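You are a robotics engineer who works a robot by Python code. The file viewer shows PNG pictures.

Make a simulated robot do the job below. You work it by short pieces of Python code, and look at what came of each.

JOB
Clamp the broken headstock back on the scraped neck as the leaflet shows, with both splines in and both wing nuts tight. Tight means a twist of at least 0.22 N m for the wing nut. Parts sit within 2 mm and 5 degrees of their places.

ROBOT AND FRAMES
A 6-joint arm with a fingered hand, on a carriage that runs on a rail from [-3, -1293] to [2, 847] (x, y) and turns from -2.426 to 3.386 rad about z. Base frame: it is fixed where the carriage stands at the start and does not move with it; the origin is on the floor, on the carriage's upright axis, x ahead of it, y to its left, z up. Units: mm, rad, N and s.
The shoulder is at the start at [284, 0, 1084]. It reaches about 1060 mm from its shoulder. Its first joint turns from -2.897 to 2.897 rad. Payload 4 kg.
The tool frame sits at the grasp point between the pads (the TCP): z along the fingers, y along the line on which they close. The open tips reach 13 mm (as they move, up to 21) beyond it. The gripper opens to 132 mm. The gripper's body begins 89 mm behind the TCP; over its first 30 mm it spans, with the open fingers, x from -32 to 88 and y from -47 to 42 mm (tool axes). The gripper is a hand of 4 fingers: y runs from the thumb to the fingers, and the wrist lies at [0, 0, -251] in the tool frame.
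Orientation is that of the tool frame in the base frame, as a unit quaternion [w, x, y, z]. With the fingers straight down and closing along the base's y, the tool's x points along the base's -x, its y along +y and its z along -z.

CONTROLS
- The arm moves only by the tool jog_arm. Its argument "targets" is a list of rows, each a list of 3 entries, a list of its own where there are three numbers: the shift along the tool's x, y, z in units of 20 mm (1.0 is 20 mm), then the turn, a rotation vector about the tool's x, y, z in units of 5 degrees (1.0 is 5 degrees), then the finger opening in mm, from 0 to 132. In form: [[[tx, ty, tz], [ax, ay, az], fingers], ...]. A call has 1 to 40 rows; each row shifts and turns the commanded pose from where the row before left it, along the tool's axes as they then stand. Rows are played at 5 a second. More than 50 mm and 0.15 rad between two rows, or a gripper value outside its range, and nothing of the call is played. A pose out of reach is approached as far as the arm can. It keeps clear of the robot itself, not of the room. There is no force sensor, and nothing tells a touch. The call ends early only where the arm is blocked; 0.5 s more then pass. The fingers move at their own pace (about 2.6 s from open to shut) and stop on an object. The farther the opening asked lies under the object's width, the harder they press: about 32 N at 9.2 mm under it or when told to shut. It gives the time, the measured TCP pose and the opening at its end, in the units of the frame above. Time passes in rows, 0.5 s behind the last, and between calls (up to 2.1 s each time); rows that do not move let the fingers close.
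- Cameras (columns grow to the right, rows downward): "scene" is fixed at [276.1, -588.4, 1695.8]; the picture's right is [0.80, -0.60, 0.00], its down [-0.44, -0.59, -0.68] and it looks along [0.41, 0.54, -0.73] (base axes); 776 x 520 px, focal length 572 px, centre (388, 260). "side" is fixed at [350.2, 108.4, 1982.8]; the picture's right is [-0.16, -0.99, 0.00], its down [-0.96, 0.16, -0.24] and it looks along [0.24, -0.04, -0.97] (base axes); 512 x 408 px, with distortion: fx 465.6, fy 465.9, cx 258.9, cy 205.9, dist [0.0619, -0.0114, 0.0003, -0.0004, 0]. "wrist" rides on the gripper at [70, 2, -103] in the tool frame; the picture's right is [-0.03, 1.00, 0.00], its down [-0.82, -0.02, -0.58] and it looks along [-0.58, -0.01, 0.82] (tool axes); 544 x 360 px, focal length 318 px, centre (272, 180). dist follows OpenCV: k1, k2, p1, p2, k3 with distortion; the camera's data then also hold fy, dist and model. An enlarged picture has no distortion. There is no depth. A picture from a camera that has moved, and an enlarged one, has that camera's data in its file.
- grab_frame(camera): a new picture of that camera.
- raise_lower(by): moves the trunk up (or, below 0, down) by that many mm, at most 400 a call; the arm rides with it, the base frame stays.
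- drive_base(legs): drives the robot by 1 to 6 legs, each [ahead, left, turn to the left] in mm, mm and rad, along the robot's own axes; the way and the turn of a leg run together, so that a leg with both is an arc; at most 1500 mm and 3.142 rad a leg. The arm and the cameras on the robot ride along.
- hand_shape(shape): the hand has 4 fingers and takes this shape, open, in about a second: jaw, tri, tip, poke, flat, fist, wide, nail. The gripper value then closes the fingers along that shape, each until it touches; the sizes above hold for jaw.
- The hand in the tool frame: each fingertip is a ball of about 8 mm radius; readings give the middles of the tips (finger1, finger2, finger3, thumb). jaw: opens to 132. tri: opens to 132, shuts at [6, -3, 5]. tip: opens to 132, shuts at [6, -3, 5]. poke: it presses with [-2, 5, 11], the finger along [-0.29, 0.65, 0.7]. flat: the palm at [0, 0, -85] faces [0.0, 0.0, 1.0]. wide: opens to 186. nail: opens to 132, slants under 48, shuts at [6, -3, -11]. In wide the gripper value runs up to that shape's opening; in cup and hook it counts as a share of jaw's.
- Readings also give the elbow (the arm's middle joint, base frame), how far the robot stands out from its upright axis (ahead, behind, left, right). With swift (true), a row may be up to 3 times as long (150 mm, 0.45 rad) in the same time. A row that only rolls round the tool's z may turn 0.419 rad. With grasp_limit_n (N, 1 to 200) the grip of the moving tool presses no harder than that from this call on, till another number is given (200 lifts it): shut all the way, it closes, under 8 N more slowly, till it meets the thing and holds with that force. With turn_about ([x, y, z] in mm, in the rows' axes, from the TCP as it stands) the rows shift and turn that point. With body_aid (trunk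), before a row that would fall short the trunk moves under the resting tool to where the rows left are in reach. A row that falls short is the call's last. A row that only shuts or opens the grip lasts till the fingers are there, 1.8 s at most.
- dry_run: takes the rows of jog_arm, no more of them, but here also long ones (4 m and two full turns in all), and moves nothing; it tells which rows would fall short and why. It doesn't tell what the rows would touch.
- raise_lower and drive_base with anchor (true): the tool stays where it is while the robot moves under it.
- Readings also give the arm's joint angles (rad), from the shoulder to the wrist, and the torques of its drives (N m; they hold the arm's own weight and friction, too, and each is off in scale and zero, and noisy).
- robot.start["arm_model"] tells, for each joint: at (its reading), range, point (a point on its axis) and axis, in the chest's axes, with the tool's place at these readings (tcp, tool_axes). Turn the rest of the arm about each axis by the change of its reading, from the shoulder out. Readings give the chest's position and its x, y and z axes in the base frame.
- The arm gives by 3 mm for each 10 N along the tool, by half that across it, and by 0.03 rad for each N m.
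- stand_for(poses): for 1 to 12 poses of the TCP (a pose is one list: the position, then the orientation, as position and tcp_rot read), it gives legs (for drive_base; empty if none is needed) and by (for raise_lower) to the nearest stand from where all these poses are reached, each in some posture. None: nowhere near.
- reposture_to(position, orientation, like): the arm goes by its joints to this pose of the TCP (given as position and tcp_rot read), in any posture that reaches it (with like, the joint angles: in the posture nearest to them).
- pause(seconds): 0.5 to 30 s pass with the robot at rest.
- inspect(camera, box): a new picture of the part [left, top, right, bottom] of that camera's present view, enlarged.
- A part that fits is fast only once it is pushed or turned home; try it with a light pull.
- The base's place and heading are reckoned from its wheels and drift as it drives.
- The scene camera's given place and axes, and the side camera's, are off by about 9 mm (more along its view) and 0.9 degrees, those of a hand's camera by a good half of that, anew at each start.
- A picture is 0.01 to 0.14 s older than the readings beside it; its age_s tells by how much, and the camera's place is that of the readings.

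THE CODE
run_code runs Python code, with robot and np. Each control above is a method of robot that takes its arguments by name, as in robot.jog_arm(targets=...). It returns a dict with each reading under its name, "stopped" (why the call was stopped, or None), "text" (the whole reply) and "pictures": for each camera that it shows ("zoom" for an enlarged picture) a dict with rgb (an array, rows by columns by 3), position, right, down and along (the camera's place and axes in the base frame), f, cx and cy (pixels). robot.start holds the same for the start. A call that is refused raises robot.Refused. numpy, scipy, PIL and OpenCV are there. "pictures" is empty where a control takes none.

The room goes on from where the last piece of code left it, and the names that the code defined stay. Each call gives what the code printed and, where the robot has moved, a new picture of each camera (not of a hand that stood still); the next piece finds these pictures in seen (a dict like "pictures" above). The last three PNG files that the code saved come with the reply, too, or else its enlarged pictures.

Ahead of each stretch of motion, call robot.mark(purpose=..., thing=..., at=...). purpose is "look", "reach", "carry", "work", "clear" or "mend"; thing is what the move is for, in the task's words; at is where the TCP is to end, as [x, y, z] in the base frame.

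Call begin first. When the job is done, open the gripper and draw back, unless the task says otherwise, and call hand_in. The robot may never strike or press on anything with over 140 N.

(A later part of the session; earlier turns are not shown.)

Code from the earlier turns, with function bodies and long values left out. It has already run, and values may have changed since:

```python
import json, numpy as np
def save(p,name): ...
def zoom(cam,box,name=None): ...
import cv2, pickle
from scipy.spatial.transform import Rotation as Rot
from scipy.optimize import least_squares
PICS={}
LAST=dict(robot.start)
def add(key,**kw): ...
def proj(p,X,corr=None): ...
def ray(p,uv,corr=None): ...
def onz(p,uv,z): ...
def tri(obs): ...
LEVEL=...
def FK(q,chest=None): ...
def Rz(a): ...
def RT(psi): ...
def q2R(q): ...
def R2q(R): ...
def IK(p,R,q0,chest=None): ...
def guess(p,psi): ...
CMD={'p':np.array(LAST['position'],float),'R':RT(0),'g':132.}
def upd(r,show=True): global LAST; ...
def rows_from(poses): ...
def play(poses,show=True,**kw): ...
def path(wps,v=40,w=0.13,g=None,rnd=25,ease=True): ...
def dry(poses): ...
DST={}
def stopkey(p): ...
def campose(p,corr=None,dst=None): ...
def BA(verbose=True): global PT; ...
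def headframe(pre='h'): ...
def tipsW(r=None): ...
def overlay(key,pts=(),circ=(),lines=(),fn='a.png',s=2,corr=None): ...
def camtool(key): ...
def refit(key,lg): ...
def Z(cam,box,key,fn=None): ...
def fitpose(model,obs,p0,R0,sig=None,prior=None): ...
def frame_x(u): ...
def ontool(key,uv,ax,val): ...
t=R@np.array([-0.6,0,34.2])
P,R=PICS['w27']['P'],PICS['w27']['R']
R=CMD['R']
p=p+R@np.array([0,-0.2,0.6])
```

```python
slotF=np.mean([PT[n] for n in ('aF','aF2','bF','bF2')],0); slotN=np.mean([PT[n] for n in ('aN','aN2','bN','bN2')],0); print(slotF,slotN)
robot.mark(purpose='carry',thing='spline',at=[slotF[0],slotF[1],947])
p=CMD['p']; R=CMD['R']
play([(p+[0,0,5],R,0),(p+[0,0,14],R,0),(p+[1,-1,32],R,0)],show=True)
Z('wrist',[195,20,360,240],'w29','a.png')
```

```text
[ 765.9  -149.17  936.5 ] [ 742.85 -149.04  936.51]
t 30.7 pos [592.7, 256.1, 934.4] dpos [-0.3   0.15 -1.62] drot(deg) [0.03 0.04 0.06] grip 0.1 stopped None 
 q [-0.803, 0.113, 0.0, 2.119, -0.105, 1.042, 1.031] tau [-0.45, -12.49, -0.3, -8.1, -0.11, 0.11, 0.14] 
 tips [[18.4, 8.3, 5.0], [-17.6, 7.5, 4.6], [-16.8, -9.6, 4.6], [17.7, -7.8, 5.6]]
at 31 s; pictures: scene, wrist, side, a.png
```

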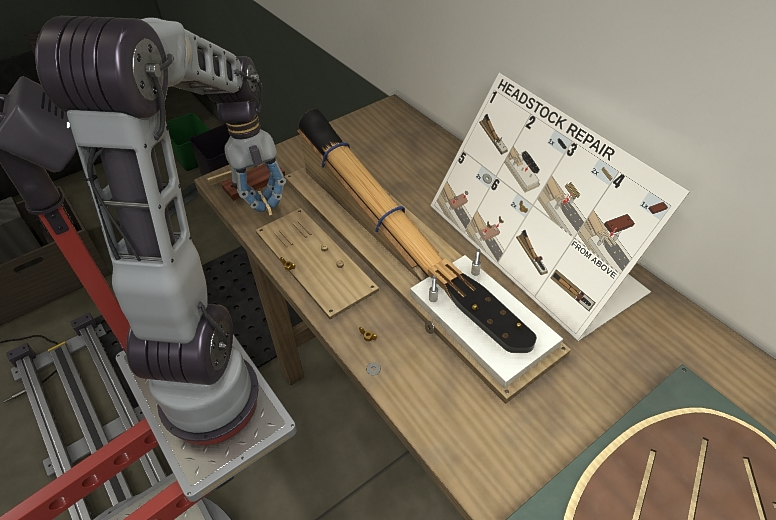

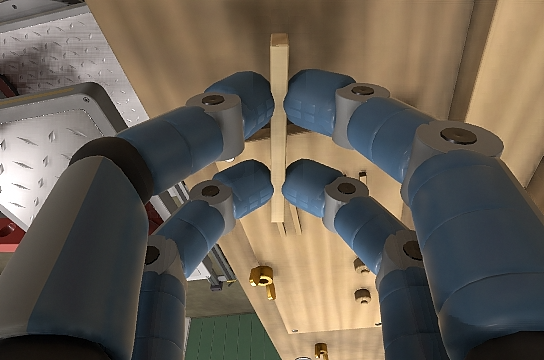

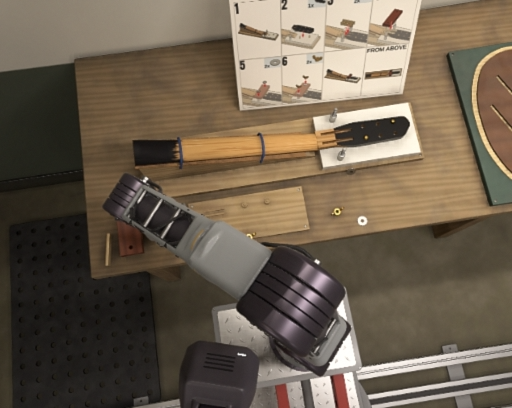

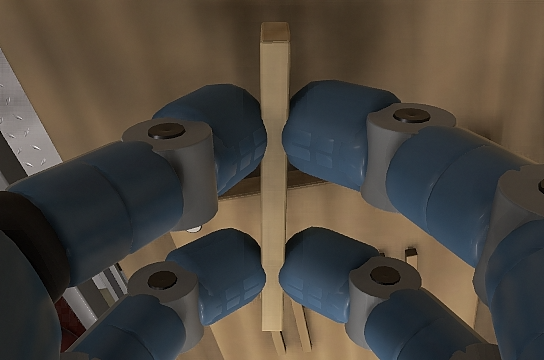

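```python
Z('wrist',[195,20,360,240],'w30','a.png');Z('scene',[215,155,305,225],'hand12','b.png')
a=np.asarray(PICS['w29']['rgb'],float).mean(2); b=np.asarray(PICS['w30']['rgb'],float).mean(2)
print(a[318:340,270:276].mean(1).round(0),b[318:340,270:276].mean(1).round(0))
```

```text
[156. 157. 157. 156. 159. 159. 159. 161. 161. 161. 159. 159. 177. 120. 128. 125. 124. 122. 124. 122. 121. 121.] [143. 145. 145. 145. 146. 146. 146. 148. 149. 148. 147. 147. 164. 111. 118. 115. 114. 112. 113. 112. 111. 111.]
at 31 s; pictures: a.png, b.png
```

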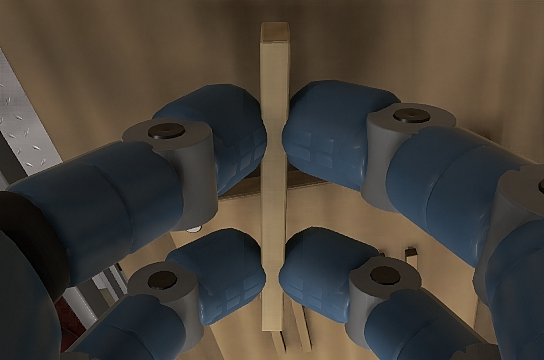

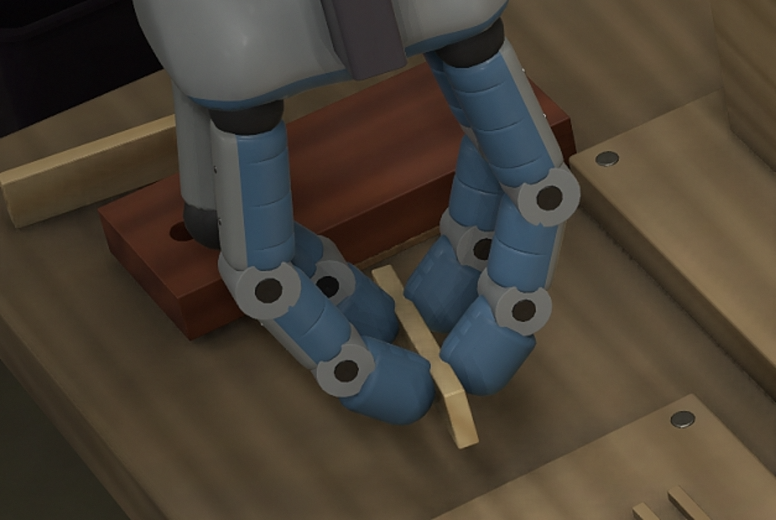

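```python
ps=path([([610,200,990],Rz(3)@CMD['R']),([680,20,1028],RT(-90)),([slotF[0]-6,slotF[1]+8,1024],RT(-90)),([slotF[0],slotF[1],1003],RT(-90)),([slotF[0],slotF[1],966],RT(-90))],v=32,rnd=14)
print(len(ps)); dry(ps); play(ps); print(FK(LAST['joint angles'])[0],CMD['p'])
Z('wrist',[210,0,345,90],'w31','a.png');Z('wrist',[210,170,345,260],'w32','b.png');Z('scene',[415,235,505,315],'hand13','c.png')
```

```text
18
every row is in reach
fingertips at the last pose, as now bent (base frame): [[775.0, -132.0, 961.0], [774.0, -168.0, 961.0], [757.0, -168.0, 961.0], [758.0, -132.0, 960.0]]
t 34.7 pos [766.1, -150.1, 965.9] dpos [ 0.2  -0.93 -0.1 ] drot(deg) [ 0.08  0.08 -0.08] grip 0.1 stopped None 
 q [0.323, 0.215, 0.0, 1.881, 0.0, 1.047, -0.321] tau [-0.06, -15.12, -0.01, -8.32, -0.08, -0.06, 0.06] 
 tips [[18.4, 8.3, 5.0], [-17.6, 7.5, 4.6], [-16.8, -9.6, 4.6], [17.7, -7.8, 5.6]]
[ 764.93 -149.59  966.18] [ 765.9  -149.17  966.  ]
at 35 s; pictures: scene, wrist, side, a.png, b.png, c.png
```

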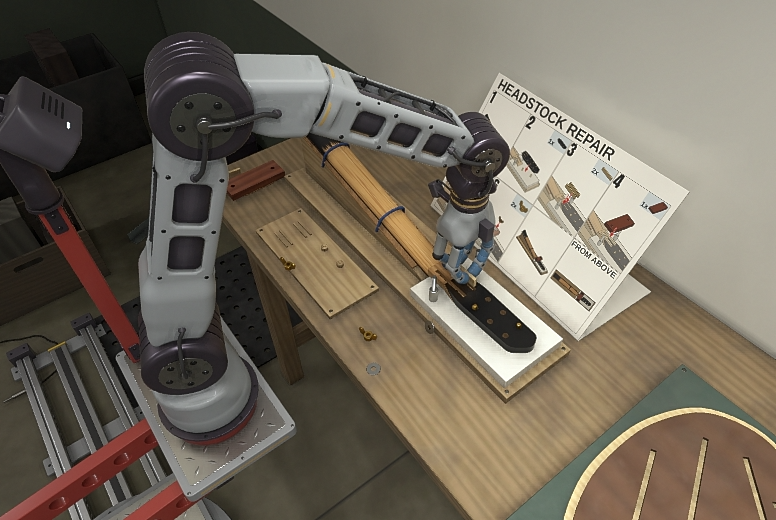

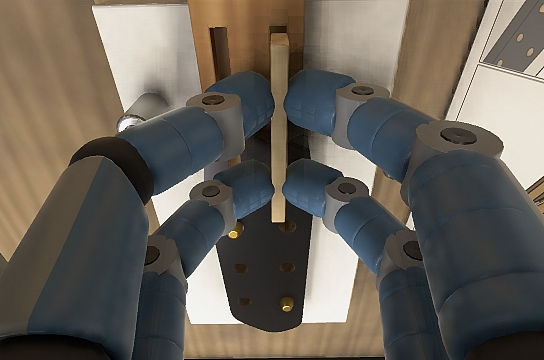

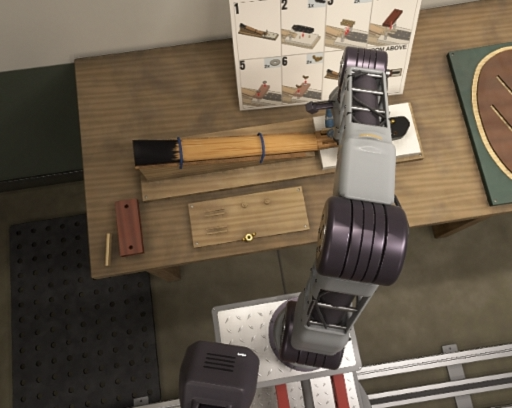

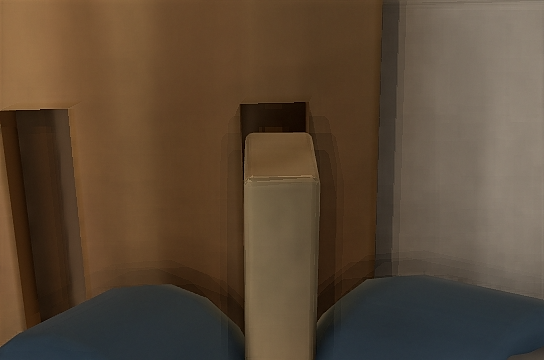

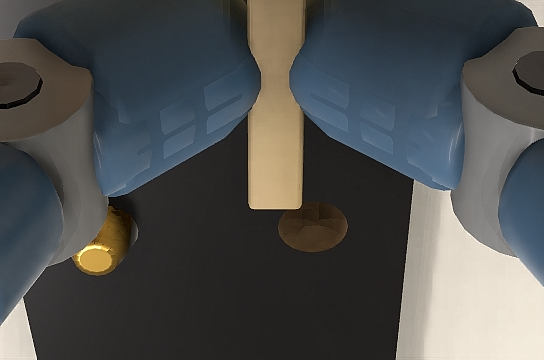

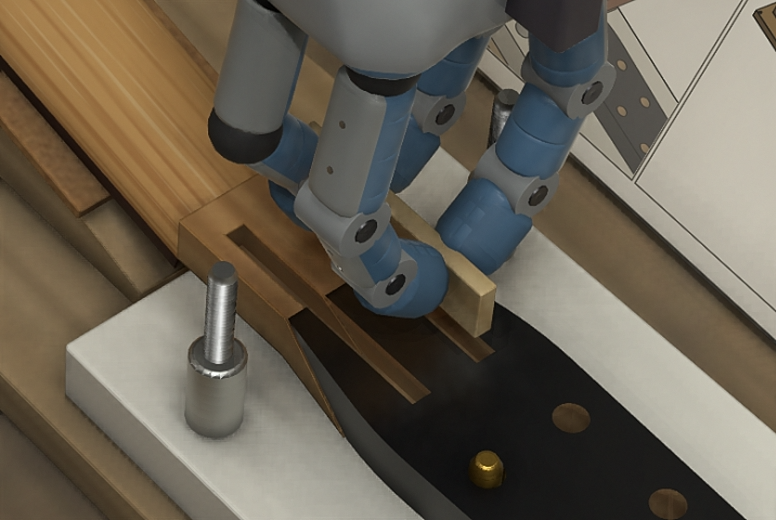

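```python
Z('wrist',[170,210,380,345],'w33','a.png');Z('scene',[445,265,485,295],'hand14','b.png');Z('wrist',[190,10,310,70],'w34','c.png')
```

```text
at 35 s; pictures: a.png, b.png, c.png
```

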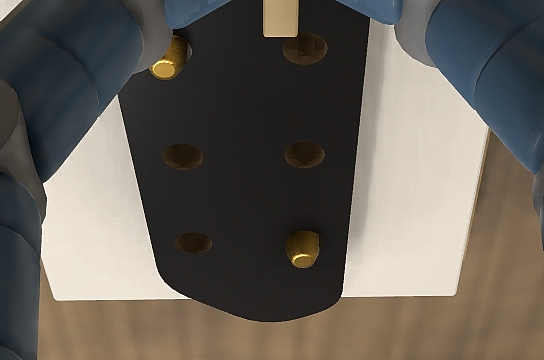

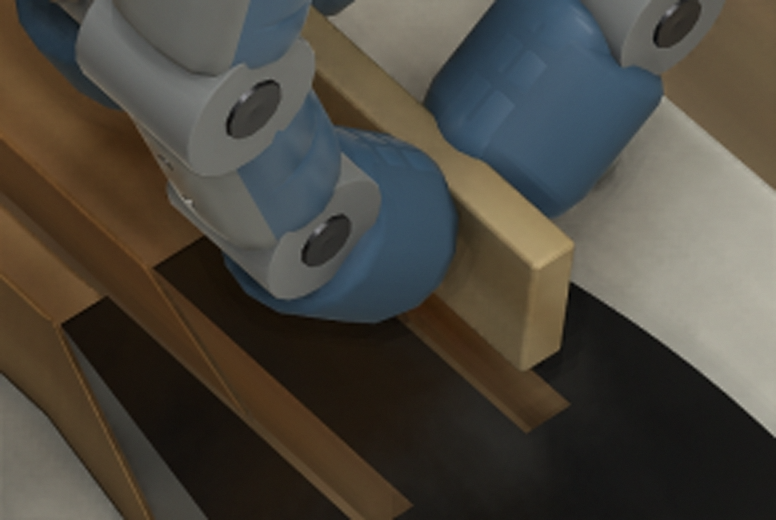

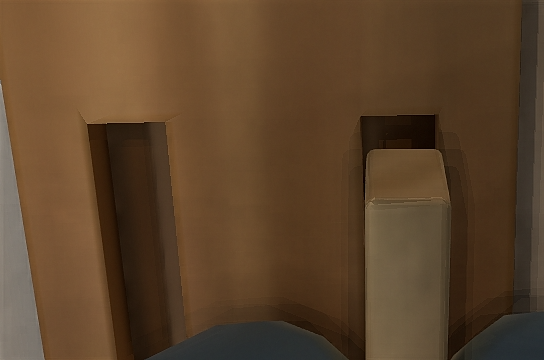

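```python
add('w34',aN=(86.5,124),aN2=(165,122),aF=(360,116),aF2=(435,114.5))
add('w33',p1=(164.5,70.5),p2=(304,260.5),wD=(53,300.5),wC=(456,295))
add('w32',p1=(94.5,259))
add('hand13',bF=(477,362),bF2=(494,351),bN=(414,404),bN2=(431,393),aN=(226.5,235),aN2=(244,224))
BA()
for n in 'aN aN2 aF aF2 bN bN2 bF bF2 stN stF'.split(): print(n,PT[n])
def SM(L=74.6,W=5.8,H=17.5):
    return {a+b+c:np.array([sx*L/2,sy*W/2,sz*H]) for a,sx in(('n',1),('f',-1)) for b,sy in(('l',-1),('r',1)) for c,sz in(('t',0),('b',1))}
def fitspline(obs,p0,R0,dims=None):
    def f(x):
        R=cv2.Rodrigues(x[3:6].copy())[0]@R0; m=SM(*x[6:9]); r=[(proj(k,x[:3]+R@m[n])-uv)/(1.5 if PICS[k]['cam']=='wrist' else 1.5*PICS[k]['f']/3400) for k,n,uv in obs]
        r.append((x[6:9]-(dims or [74.6,5.8,17.5]))/(np.array([.1,.05,.1]) if dims else np.array([.5,.3,1.5]))); r.append(x[3:6]/0.15)
        return np.concatenate(r)
    s=least_squares(f,np.r_[p0,0,0,0,74.6,5.8,17.5]); print('rms',np.sqrt(np.mean(s.fun**2)).round(2),'dims',s.x[6:9])
    R=cv2.Rodrigues(s.x[3:6].copy())[0]@R0; m=SM(*s.x[6:9])
    print('top centre',s.x[:3],'rot',Rot.from_matrix(R@R0.T).as_rotvec(degrees=True))
    for e in 'nf': print(e,'bottom mid',s.x[:3]+R@(m[e+'lb']+m[e+'rb'])/2)
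    return s.x[:3],R,s.x[6:9]
ob=[('w34','nlt',(365,202)),('w34','nrt',(451,201)),('w34','nlb',(366,149)),('w34','nrb',(441,148)),('w32','flt',(248,209.5)),('w32','frt',(301.5,209)),
 ('hand14','flt',(531,268)),('hand14','frt',(576,243)),('hand14','flb',(524,373)),('hand14','frb',(563,349))]
sp=fitspline(ob,[765,-149,963],RT(-90))
print('slot ends',(PT['aF']+PT['aF2'])/2,(PT['bF']+PT['bF2'])/2)
```

```text
scene [  9.17   5.23 -20.28  -3.87 -10.74  12.72]
side [-1.27 -5.03  0.28  2.97  1.79 -0.48]
wrist [-2.15  5.48  5.83 -4.73 -1.22  2.61]
[ 407.1  404.8 1267.2] [ 0.26 -0.02  0.25 -0.13 -0.36 -1.24]
[ 407.5  404.1 1386.9] [-0.28 -0.22 -0.26 -0.79  0.86  0.19]
[ 608.7  346.2 1031.7] [-0.04  0.31 -0.07 -0.48  0.02 -0.17]
[ 622.6   27.4 1194.1] [ 0.4   0.33 -0.46  0.04 -1.66  2.2 ]
[ 644.7 -217.9 1002.8] [-0.18 -0.1   0.23 -0.01  0.16 -0.07]
[ 646.2 -208.  1057.6] [-0.04 -0.36 -0.02 -0.34  0.14  0.47]
[ 752.2 -300.4 1071.5] [-0.11  0.44  0.38  0.78  1.02  0.35]
[ 753.4 -302.9 1038.7] [ 0.13 -0.14 -0.65  0.4  -0.52 -0.21]
[ 767.   -80.7 1070.8] [-0.24 -0.03  0.52  1.56  0.74 -1.96]
rms 0.7231466419404708 [(2.1, ('si3', 'wA')), (2.3, ('sc1', 'c2')), (2.3, ('w21', 'aN')), (2.5, ('hs2', 'kN')), (2.7, ('w21', 'aF2'))]
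aN [ 739.45 -111.05  936.59]
aN2 [ 746.08 -111.12  936.55]
aF [ 762.54 -111.16  936.54]
aF2 [ 768.95 -111.26  936.6 ]
bN [ 739.82 -187.11  936.59]
bN2 [ 746.23 -186.96  936.54]
bF [ 762.79 -187.02  936.58]
bF2 [ 769.27 -187.    936.55]
stN [ 703.94 -148.77  981.48]
stF [ 803.84 -149.    981.47]
rms 0.36 dims [74.67  5.89 17.66]
top centre [ 764.99 -149.1   964.97] rot [-0.02 -0.03 -1.61]
n bottom mid [ 766.04 -111.79  947.29]
f bottom mid [ 763.95 -186.43  947.32]
slot ends [ 765.74 -111.21  936.57] [ 766.03 -187.01  936.57]
at 35 s; pictures: none, as the robot has not moved
```

```python
p=CMD['p']+[0.85,0,0]; R=Rz(1.8)@CMD['R']
play([(p+[0,0,-5],R,0),(p+[0,0,-8.5],R,0)]); print(FK(LAST['joint angles'])[0],CMD['p'])
Z('wrist',[190,10,310,70],'w35','a.png');Z('wrist',[210,170,345,260],'w36','b.png');Z('scene',[445,268,485,298],'hand15','c.png')
```

```text
t 35.6 pos [765.7, -150.1, 957.5] dpos [-1.05 -0.93  0.  ] drot(deg) [0.   0.   0.14] grip 0.1 stopped None 
 q [0.321, 0.225, 0.0, 1.892, -0.002, 1.025, -0.353] tau [-0.07, -15.13, -0.25, -8.28, -0.12, -0.1, 0.17] 
 tips [[18.4, 8.3, 5.0], [-18.3, 8.6, 4.9], [-16.8, -9.6, 4.6], [18.3, -8.3, 5.8]]
[ 766.04 -149.41  957.65] [ 766.75 -149.17  957.5 ]
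at 36 s; pictures: scene, wrist, side, a.png, b.png, c.png
```

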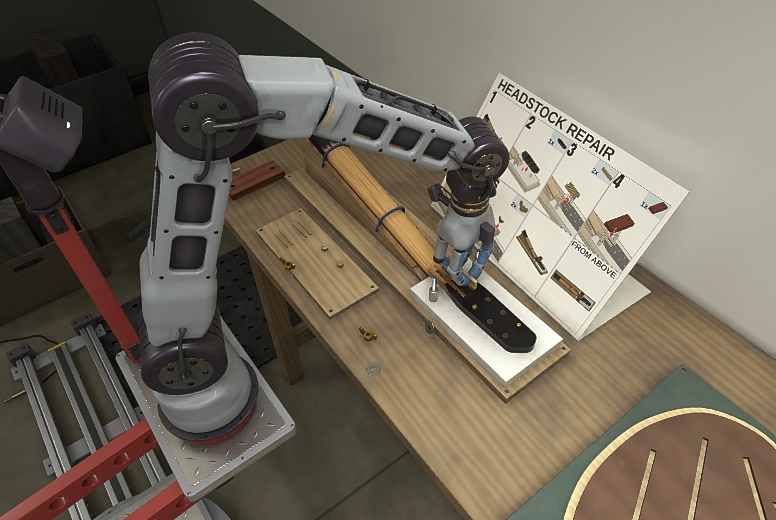

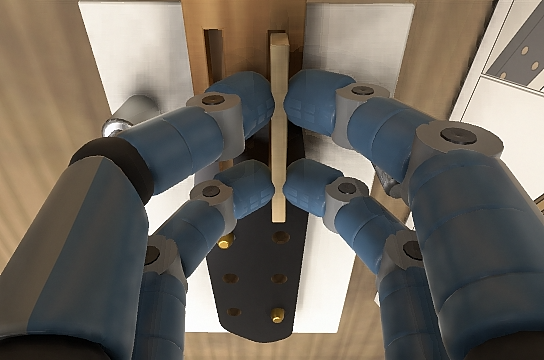

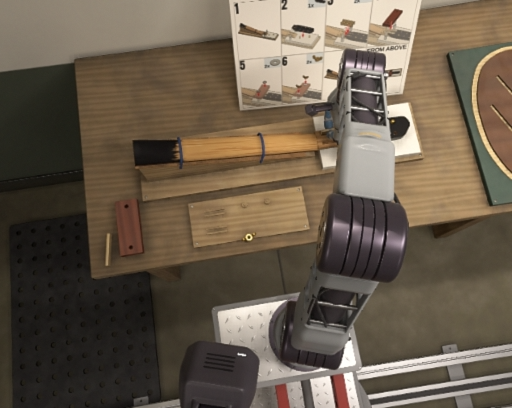

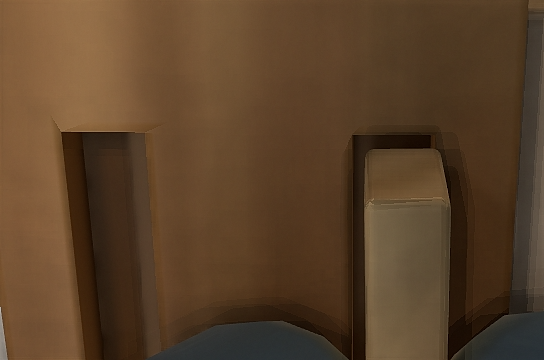

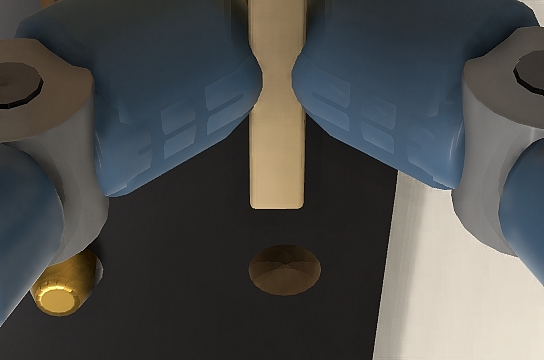

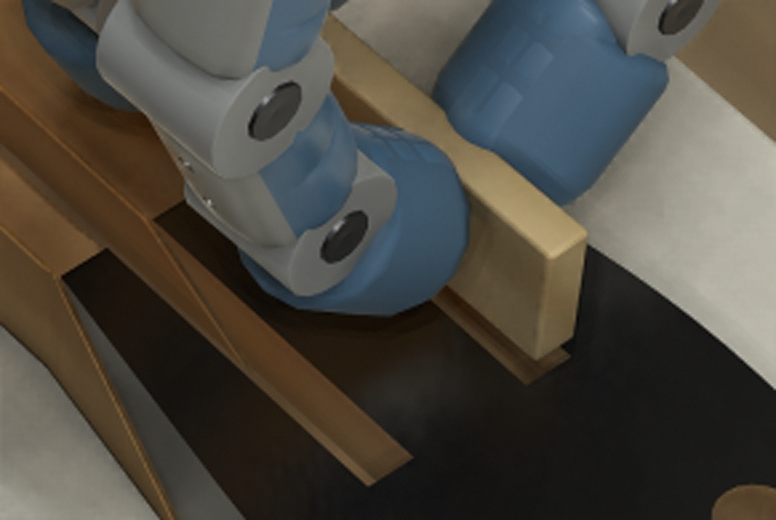

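```python
def fixstop(obs,sig=0.7):
    """refit this stop's wrist pose from known points"""
    k0=PICS[obs[0][0]]['_k']; sc=np.array([1,1,1,.001,.001,.001])
    def f(x):
        DST[k0]=x*sc
        return np.concatenate([(proj(k,PT[n])-uv)/sig for k,n,uv in obs]+[x/np.array([.6,.6,.6,2,2,2])])
    s=least_squares(f,np.zeros(6)); f(s.x); print('stop',s.x,'res',np.abs(s.fun[:-6]).max()*sig)
fixstop([('w35','aN',(61.5,133)),('w35','aN2',(144.5,133)),('w35','aF',(352.5,134.5)),('w35','aF2',(432.5,135)),('w36','p1',(57.5,302))])
ob=[('w35','nlt',(365,202)),('w35','nrt',(451,201)),('w35','nlb',(366,149)),('w35','nrb',(441,148)),('w36','flt',(250,209)),('w36','frt',(303.5,208.5)),
 ('hand15','flt',(547,257)),('hand15','frt',(589,233)),('hand15','flb',(536,363)),('hand15','frb',(576,339))]
sp=fitspline(ob,[765,-149,956],RT(-90),dims=[74.67,5.89,17.66])
print('slot ends',(PT['aF']+PT['aF2'])/2,(PT['bF']+PT['bF2'])/2, proj('hand15',PT['bF']),proj('hand15',PT['bF2']))
```

```text
stop [ 0.29 -0.23  0.36  1.55 -0.98 -2.94] res 1.0267971079429117
rms 0.3 dims [74.65  5.89 17.66]
top centre [ 766.84 -149.1   956.27] rot [-0.08 -0.07  0.49]
n bottom mid [ 766.55 -111.8   938.55]
f bottom mid [ 767.19 -186.45  938.66]
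slot ends [ 765.74 -111.21  936.57] [ 766.03 -187.01  936.57] [527.92 384.9 ] [571.62 356.61]
at 36 s; pictures: none, as the robot has not moved
```

```python
p=CMD['p']+[-0.95,0,0]; R=Rz(-0.25)@CMD['R']
play([(p+[0,0,-0.5],R,0),(p+[0,0,-1.5],R,0)]); print(FK(LAST['joint angles'])[0],CMD['p'])
Z('wrist',[190,10,310,70],'w35','a.png');Z('wrist',[210,170,345,260],'w36','b.png');Z('scene',[445,268,485,298],'hand15','c.png')
```

```text
t 36.3 pos [766.2, -150.3, 955.9] dpos [ 0.4  -1.13 -0.1 ] drot(deg) [-0.    0.16  0.39] grip 0.1 stopped None 
 q [0.323, 0.225, 0.0, 1.895, -0.002, 1.023, -0.354] tau [0.44, -14.85, -0.35, -8.32, 0.1, -0.09, 0.07] 
 tips [[18.4, 8.3, 5.0], [-18.3, 8.6, 4.9], [-16.8, -9.6, 4.6], [18.3, -8.3, 5.8]]
[ 765.04 -150.08  956.62] [ 765.8  -149.17  956.  ]
at 36 s; pictures: scene, wrist, side, a.png, b.png, c.png
```

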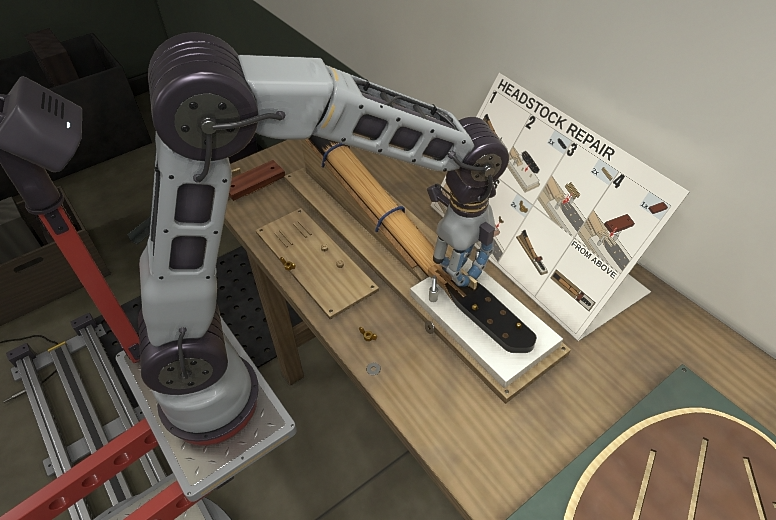

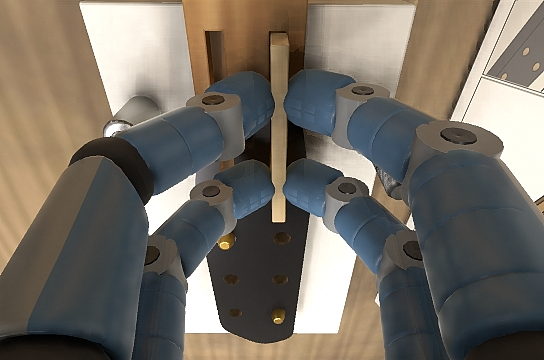

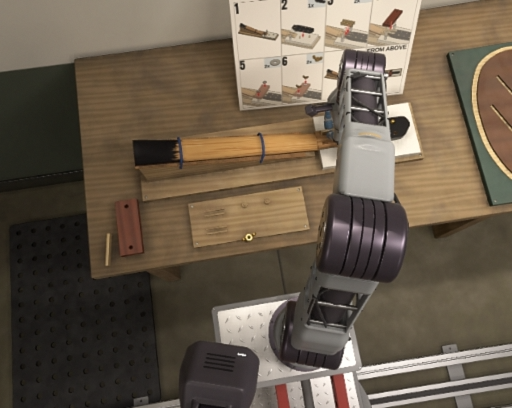

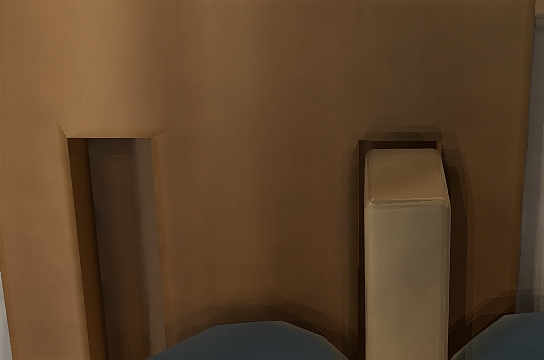

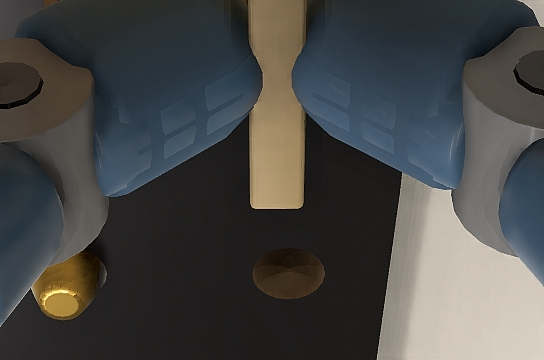

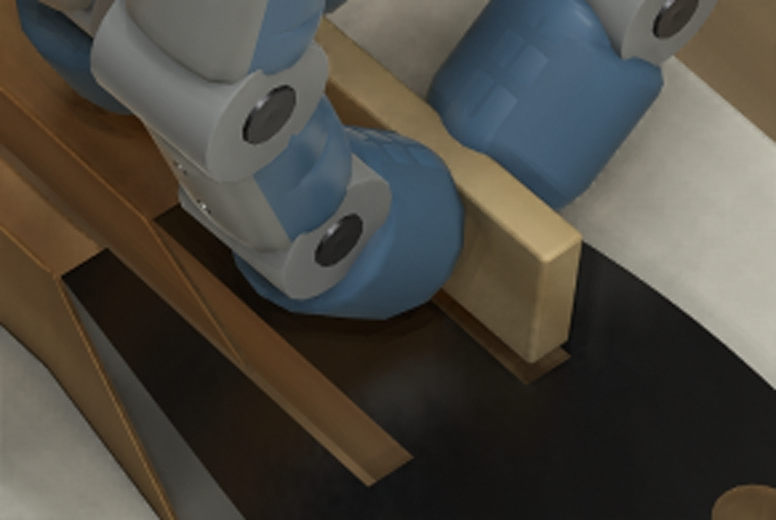

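```python
fixstop([('w35','aN',(67.5,138)),('w35','aN2',(151,138.5)),('w35','aF',(359,140.5)),('w35','aF2',(440,141)),('w36','p1',(61.5,304.5))])
ob=[('w35','nlt',(365,202)),('w35','nrt',(451,201)),('w35','nlb',(366,149)),('w35','nrb',(441,148)),('w36','flt',(250,209)),('w36','frt',(303.5,208.5)),
 ('hand15','flt',(541,261)),('hand15','frt',(583,237)),('hand15','flb',(531,366)),('hand15','frb',(571,342))]
sp=fitspline(ob,[765,-149,956],RT(-90),dims=[74.67,5.89,17.66])
```

```text
stop [ 0.72  0.94  0.97  0.18 -0.91 -1.77] res 0.6289647739642987
rms 0.33 dims [74.67  5.89 17.67]
top centre [ 766.34 -148.79  955.82] rot [-0.17 -0.03  0.5 ]
n bottom mid [ 766.02 -111.5   938.05]
f bottom mid [ 766.67 -186.17  938.26]
at 36 s; pictures: none, as the robot has not moved
```

```python
p=CMD['p']+[-0.5,-0.25,0]; R=Rz(-0.25)@CMD['R']
play([(p+[0,0,-z],R,0) for z in (0.4,1.2,2.4,4,5.5,6.5)]); print(FK(LAST['joint angles'])[0],CMD['p'])
Z('wrist',[190,10,310,70],'w35','a.png');Z('wrist',[210,170,345,260],'w36','b.png');Z('scene',[445,268,485,298],'hand15','c.png')
```

```text
t 37.8 pos [765.4, -150.6, 950.5] dpos [ 0.1  -1.18  1.  ] drot(deg) [0.   0.   0.08] grip 0.1 stopped None 
 q [0.323, 0.23, 0.0, 1.906, 0.0, 1.007, -0.347] tau [0.26, -13.92, -0.53, -7.31, -0.01, -0.15, 0.06] 
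 tips [[18.4, 8.3, 5.0], [-18.3, 8.6, 4.9], [-16.8, -9.6, 4.6], [18.3, -8.3, 5.8]]
[ 764.49 -149.48  950.61] [ 765.3  -149.42  949.5 ]
at 38 s; pictures: scene, wrist, side, a.png, b.png, c.png
```

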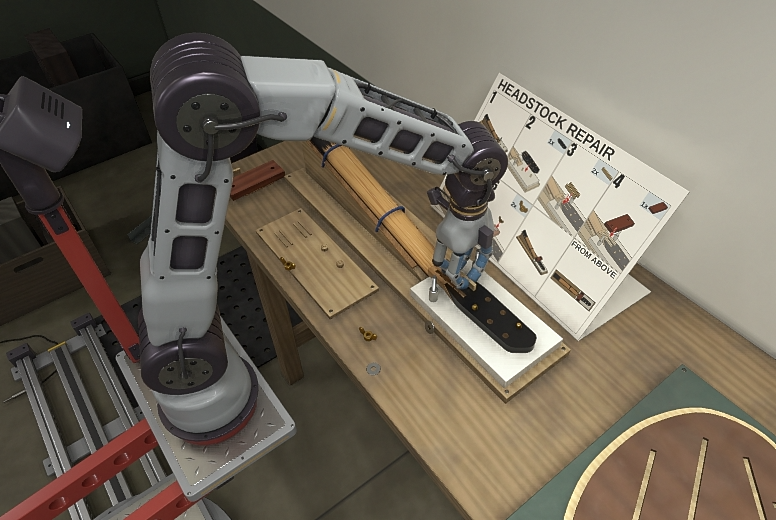

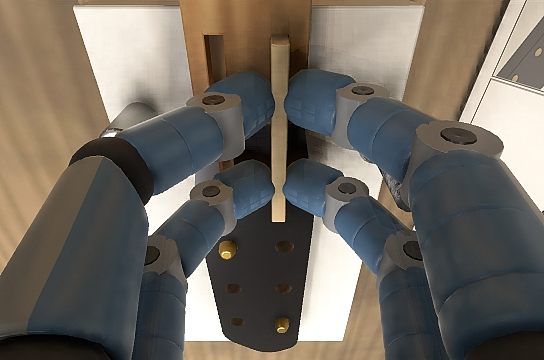

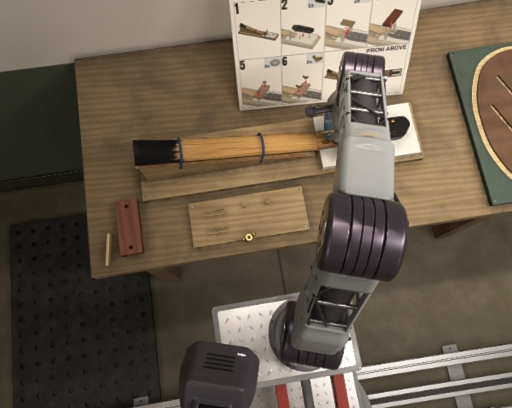

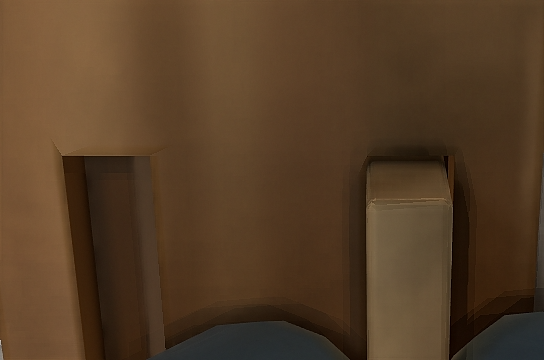

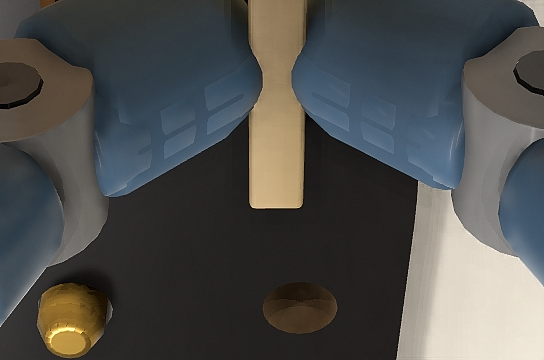

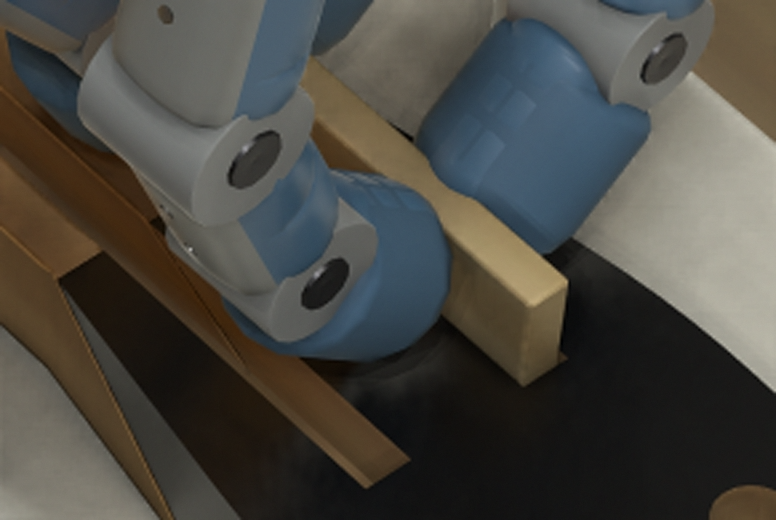

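```python
p=CMD['p']; R=CMD['R']
play([(p+[0,0,0.5],R,9),(p+[0,0,1.5],R,9),(p+[0,0,7],R,9),(p+[0,0,14],R,9)]); print(FK(LAST['joint angles'])[0],CMD['p'])
Z('wrist',[190,10,310,70],'w35','a.png');Z('scene',[445,268,485,298],'hand15','c.png')
```

```text
t 39.8 pos [764.5, -150.4, 964.1] dpos [-0.8  -0.98  0.6 ] drot(deg) [0.   0.   0.08] grip 9.3 stopped None 
 q [0.321, 0.216, 0.0, 1.885, -0.002, 1.04, -0.346] tau [-0.03, -14.14, -0.26, -8.64, -0.04, 0.06, 0.12] 
 tips [[17.9, 12.8, 4.7], [-19.2, 12.7, 5.3], [-18.4, -12.9, 5.1], [17.7, -13.4, 4.3]]
[ 765.22 -149.15  964.33] [ 765.3  -149.42  963.5 ]
at 40 s; pictures: scene, wrist, side, a.png, c.png
```

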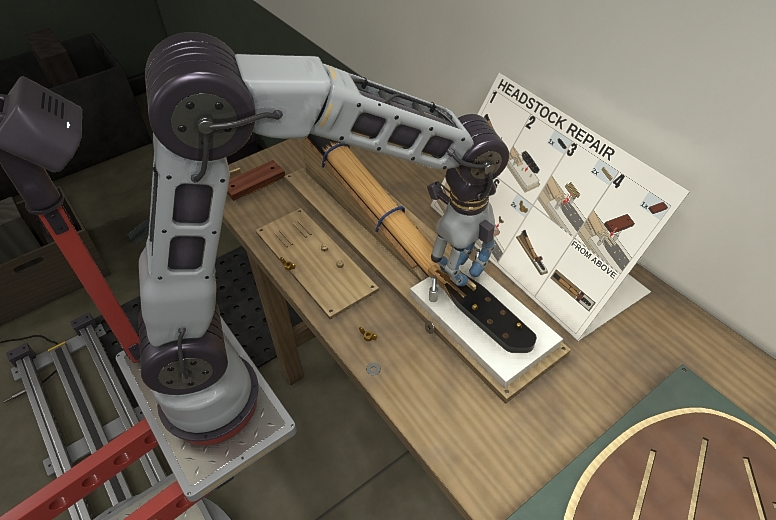

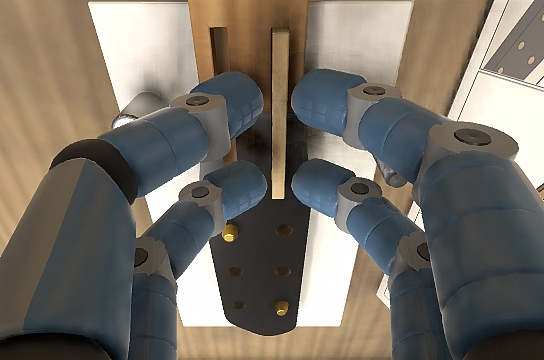

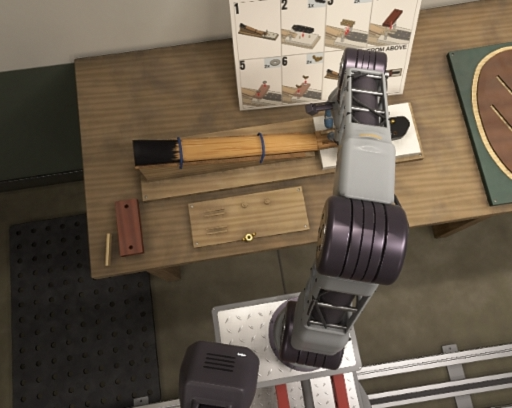

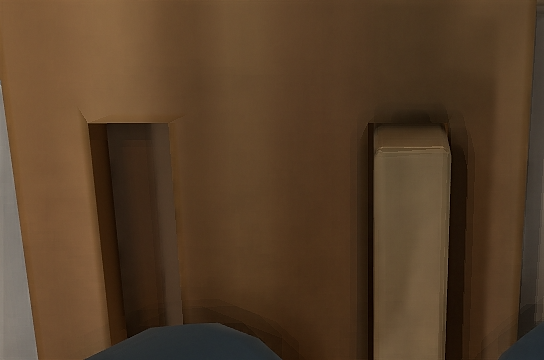

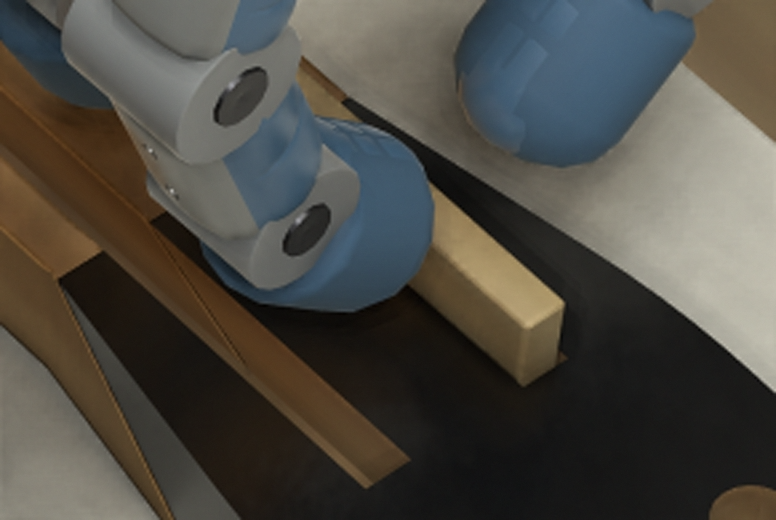

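```python
fixstop([('w35','aN',(87,123)),('w35','aN2',(168,123)),('w35','aF',(368,123))])
def onax(key,uv,ax,val):
    o,d=ray(key,uv); return o+d*(val-o[ax])/d[ax]
print('far end top',onax('hand15',(524,327),1,-186.6),onax('hand15',(566,302),1,-186.6))
print('near end top',onax('w35',(373,151),1,-111.9),onax('w35',(452,150),1,-111.9))
print('floor',PT['eN'],PT['eF'],'white',PT['wA'],'top',PT['aN'])
print('collar',tri([('sc6',(204,362)),('si5',(290,336))]),tri([('sc6',(576,133)),('si5',(232,73))]))
hc,d,l=headframe(); print('slot floor in headstock', hc[2]-(lambda o,dd:(o+dd*((hc+65.25*d-o)@d)/(dd@d))[2])(*ray('sc7',(300,213))))
print({n:PT[n] for n in 's1a s1b s1c s1d c1 c2 c3 c4 cN cF wf'.split()})
```

```text
stop [-0.28 -0.11 -0.67  0.01  0.12 -0.65] res 0.46482147832085735
far end top [ 761.27 -186.6   947.13] [ 767.46 -186.6   946.76]
near end top [ 762.98 -111.9   943.66] [ 769.21 -111.9   943.37]
floor [ 746.24 -160.59  927.11] [ 768.7  -161.14  927.99] white [ 688.47 -104.23  920.49] top [ 739.45 -111.05  936.59]
collar [ 703.95 -148.89  946.96] [ 803.84 -149.09  946.64]
slot floor in headstock 8.793319434635578
{'s1a': array([541.96, 435.29, 897.99]), 's1b': array([541.15, 429.71, 898.04]), 's1c': array([615.67, 425.54, 898.01]), 's1d': array([615.03, 420.01, 898.05]), 'c1': array([558.18, 399.27, 900.12]), 'c2': array([558.41, 348.14, 900.11]), 'c3': array([689.77, 348.55, 900.1 ]), 'c4': array([689.35, 400.1 , 900.12]), 'cN': array([574.06, 373.71, 900.12]), 'cF': array([673.99, 374.5 , 900.14]), 'wf': array([ 551.09, -178.23,  882.41])}
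at 40 s; pictures: none, as the robot has not moved
```

```python
s1A=(PT['s1a']+PT['s1b'])/2; s1B=(PT['s1c']+PT['s1d'])/2; u=s1B-s1A; ang=np.degrees(np.arctan2(u[1],u[0])); c1=(s1A+s1B)/2; print(ang,c1)
R1=RT(90+ang); print(R1)
g1=c1-18*R1[:,0]; hov=g1+[0,0,36]
p=CMD['p']; R=CMD['R']
robot.mark(purpose='clear',thing='spline',at=[p[0],p[1],1010])
play([(p+[0,0,18],R,9),(p+[0,0,46],R,9)],show=False)
robot.mark(purpose='reach',thing='spline',at=list(g1))
ps=path([([735,-110,1040],RT(-78)),([655,70,1048],RT(-20)),([590,380,1005],RT(66)),([hov[0],hov[1],965],R1),(hov,R1)],g=88,w=0.135,rnd=18)
print(len(ps)); dry(ps); play(ps); print(FK(LAST['joint angles'])[0],CMD['p'])
Z('wrist',[120,0,430,205],'w37','a.png');Z('scene',[185,125,305,215],'hand16','b.png');Z('scene',[425,255,495,310],'hs3','c.png')
```

```text
-7.510130241203146 [578.45 427.64 898.02]
[[-0.13 -0.99  0.  ]
 [-0.99  0.13  0.  ]
 [ 0.    0.   -1.  ]]
25
every row is in reach
fingertips at the last pose, as now bent (base frame): [[565.0, 428.0, 928.0], [570.0, 464.0, 928.0], [595.0, 460.0, 928.0], [590.0, 425.0, 928.0]]
t 46.0 pos [580.1, 446.4, 932.3] dpos [-0.71  0.92 -1.72] drot(deg) [-0.17 -0.15  0.13] grip 85.9 stopped None 
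 q [-1.037, 0.34, 0.0, 1.799, -0.003, 1.002, -1.972] tau [-0.17, -17.91, -0.34, -8.25, 0.09, -0.08, 0.14] 
 tips [[17.8, 51.5, 6.5], [-17.5, 52.5, 5.3], [-18.3, -50.5, 4.8], [17.7, -50.5, 5.5]]
[578.62 446.46 932.16] [580.81 445.48 934.02]
at 46 s; pictures: scene, wrist, side, a.png, b.png, c.png
```

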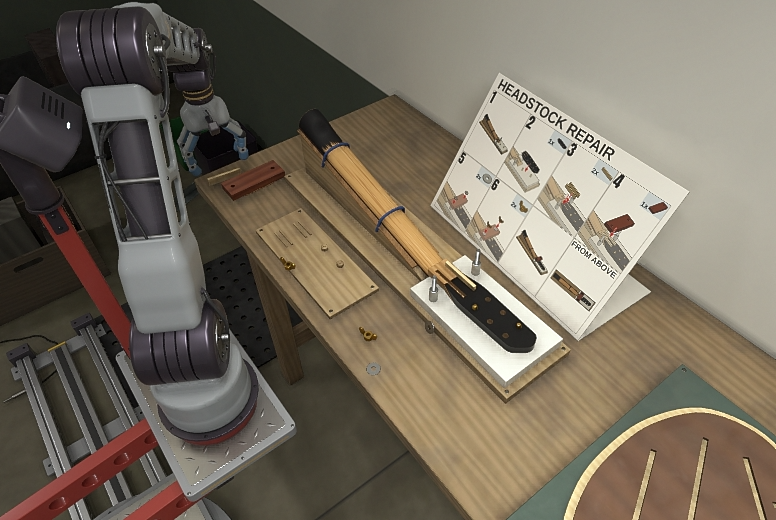

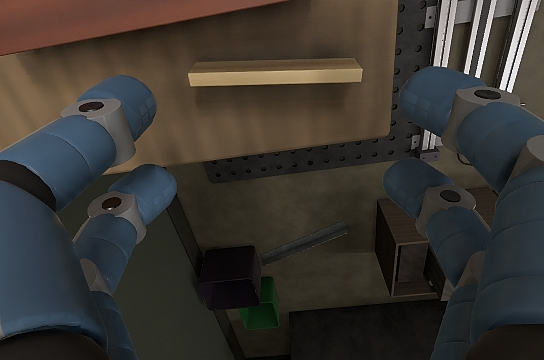

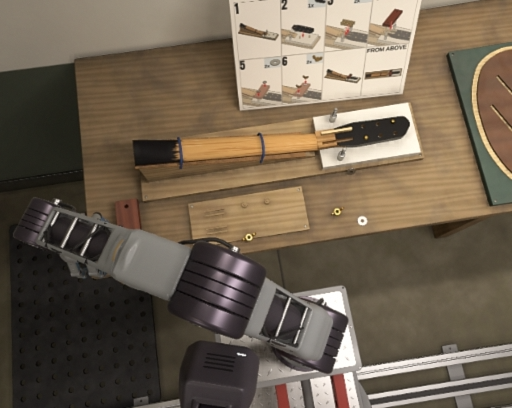

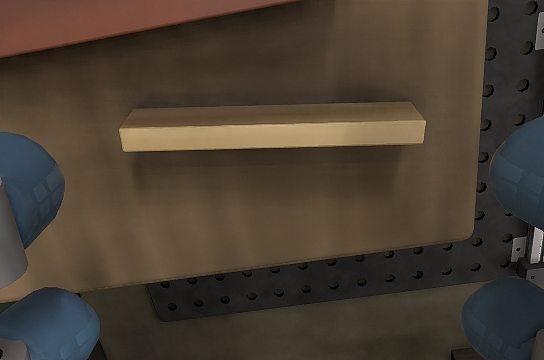

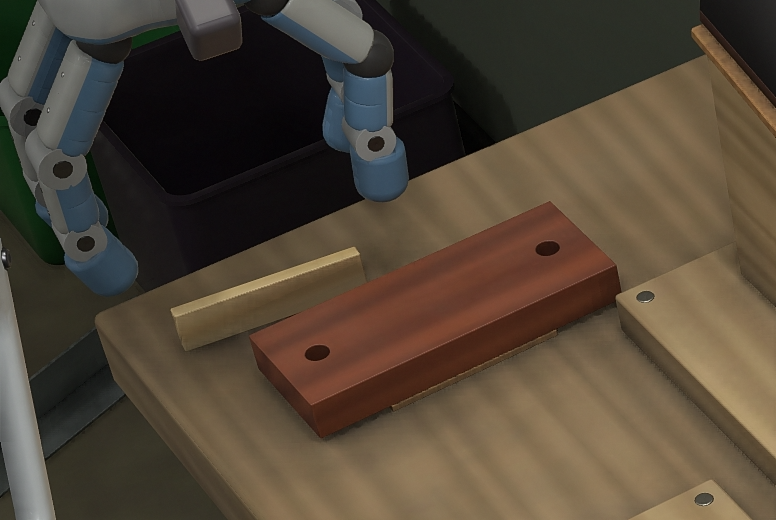

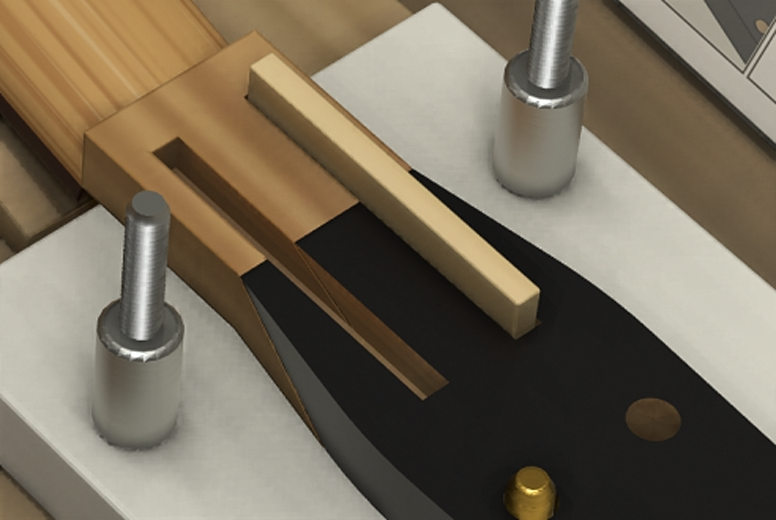

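```python
add('w37',s1a=(423.5,143.5),s1b=(425.5,120),s1c=(123,152),s1d=(119.5,128))
add('hand16',s1a=(170.5,309),s1b=(174,316),s1c=(356,246.5),s1d=(360.5,253))
BA(False)
P,R=PICS['w37']['P'],PICS['w37']['R']
o,Rc=campose(PICS['w37']); dd=DST[PICS['w37']['_k']]; print('stop',dd)
for n in 's1a s1b s1c s1d'.split(): print(n,PT[n],R.T@(PT[n]-P-dd[:3]))
for uv in [(376,144),(86,243)]: print('scene cap',ontool('hand16',uv,0,28))
for uv in [(381,172),(110,267)]: print('ball',ontool('hand16',uv,0,18))
Z('wrist',[0,0,544,360],'w38')
for uv in [(91,107),(487,95)]: print('wrist cap',ontool('w38',uv,0,28))
for uv in [(157,105),(401,101)]: print('inner',ontool('w38',uv,2,5))
```

```text
rms 0.7326598812918627 [(2.1, ('si3', 'wA')), (2.2, ('sc1', 'c2')), (2.2, ('w21', 'aN')), (2.5, ('hs2', 'kN')), (2.8, ('w21', 'aF2'))]
stop [ 0.83 -0.9   0.13 -0.   -0.   -0.  ]
s1a [541.13 435.75 897.84] [14.72 36.81 34.36]
s1b [540.48 430.15 897.89] [20.35 36.72 34.31]
s1c [615.15 426.09 897.85] [ 14.63 -37.84  34.55]
s1d [614.38 420.43 897.9 ] [ 20.35 -37.82  34.5 ]
scene cap [ 28.   -54.13 -16.99]
scene cap [ 28.    59.05 -15.61]
ball [ 18.   -55.4    3.15]
ball [18.   52.58  5.19]
wrist cap [ 28.   -53.83 -17.8 ]
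wrist cap [ 28.    57.81 -16.59]
inner [ 18.98 -43.92   5.  ]
inner [18.09 42.94  5.  ]
at 46 s; pictures: 152_zoom.png
```

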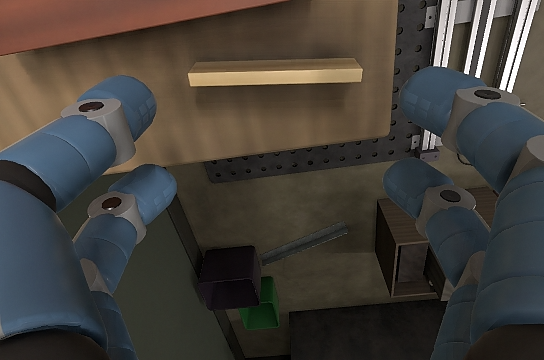

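```python
p=CMD['p']; R=CMD['R']; t=R@np.array([-0.5,-0.5,34.8])
play([(p+t*a,R,84) for a in (0.3,0.62,0.87,1)]); print(FK(LAST['joint angles'])[0],CMD['p'])
Z('wrist',[110,20,450,200],'w39','a.png');Z('scene',[190,145,270,205],'hand17','b.png')
```

```text
t 47.2 pos [580.4, 443.2, 898.6] dpos [-0.97 -2.71 -0.62] drot(deg) [-0.26 -0.23 -0.03] grip 83.1 stopped None 
 q [-1.035, 0.377, 0.0, 1.841, -0.003, 0.923, -1.972] tau [0.02, -17.43, 0.22, -7.96, 0.01, -0.12, 0.09] 
 tips [[18.2, 49.0, 6.5], [-17.7, 50.0, 5.5], [-17.6, -48.8, 5.6], [18.8, -49.8, 6.5]]
[579.48 445.79 899.09] [581.37 445.91 899.22]
at 47 s; pictures: scene, wrist, side, a.png, b.png
```

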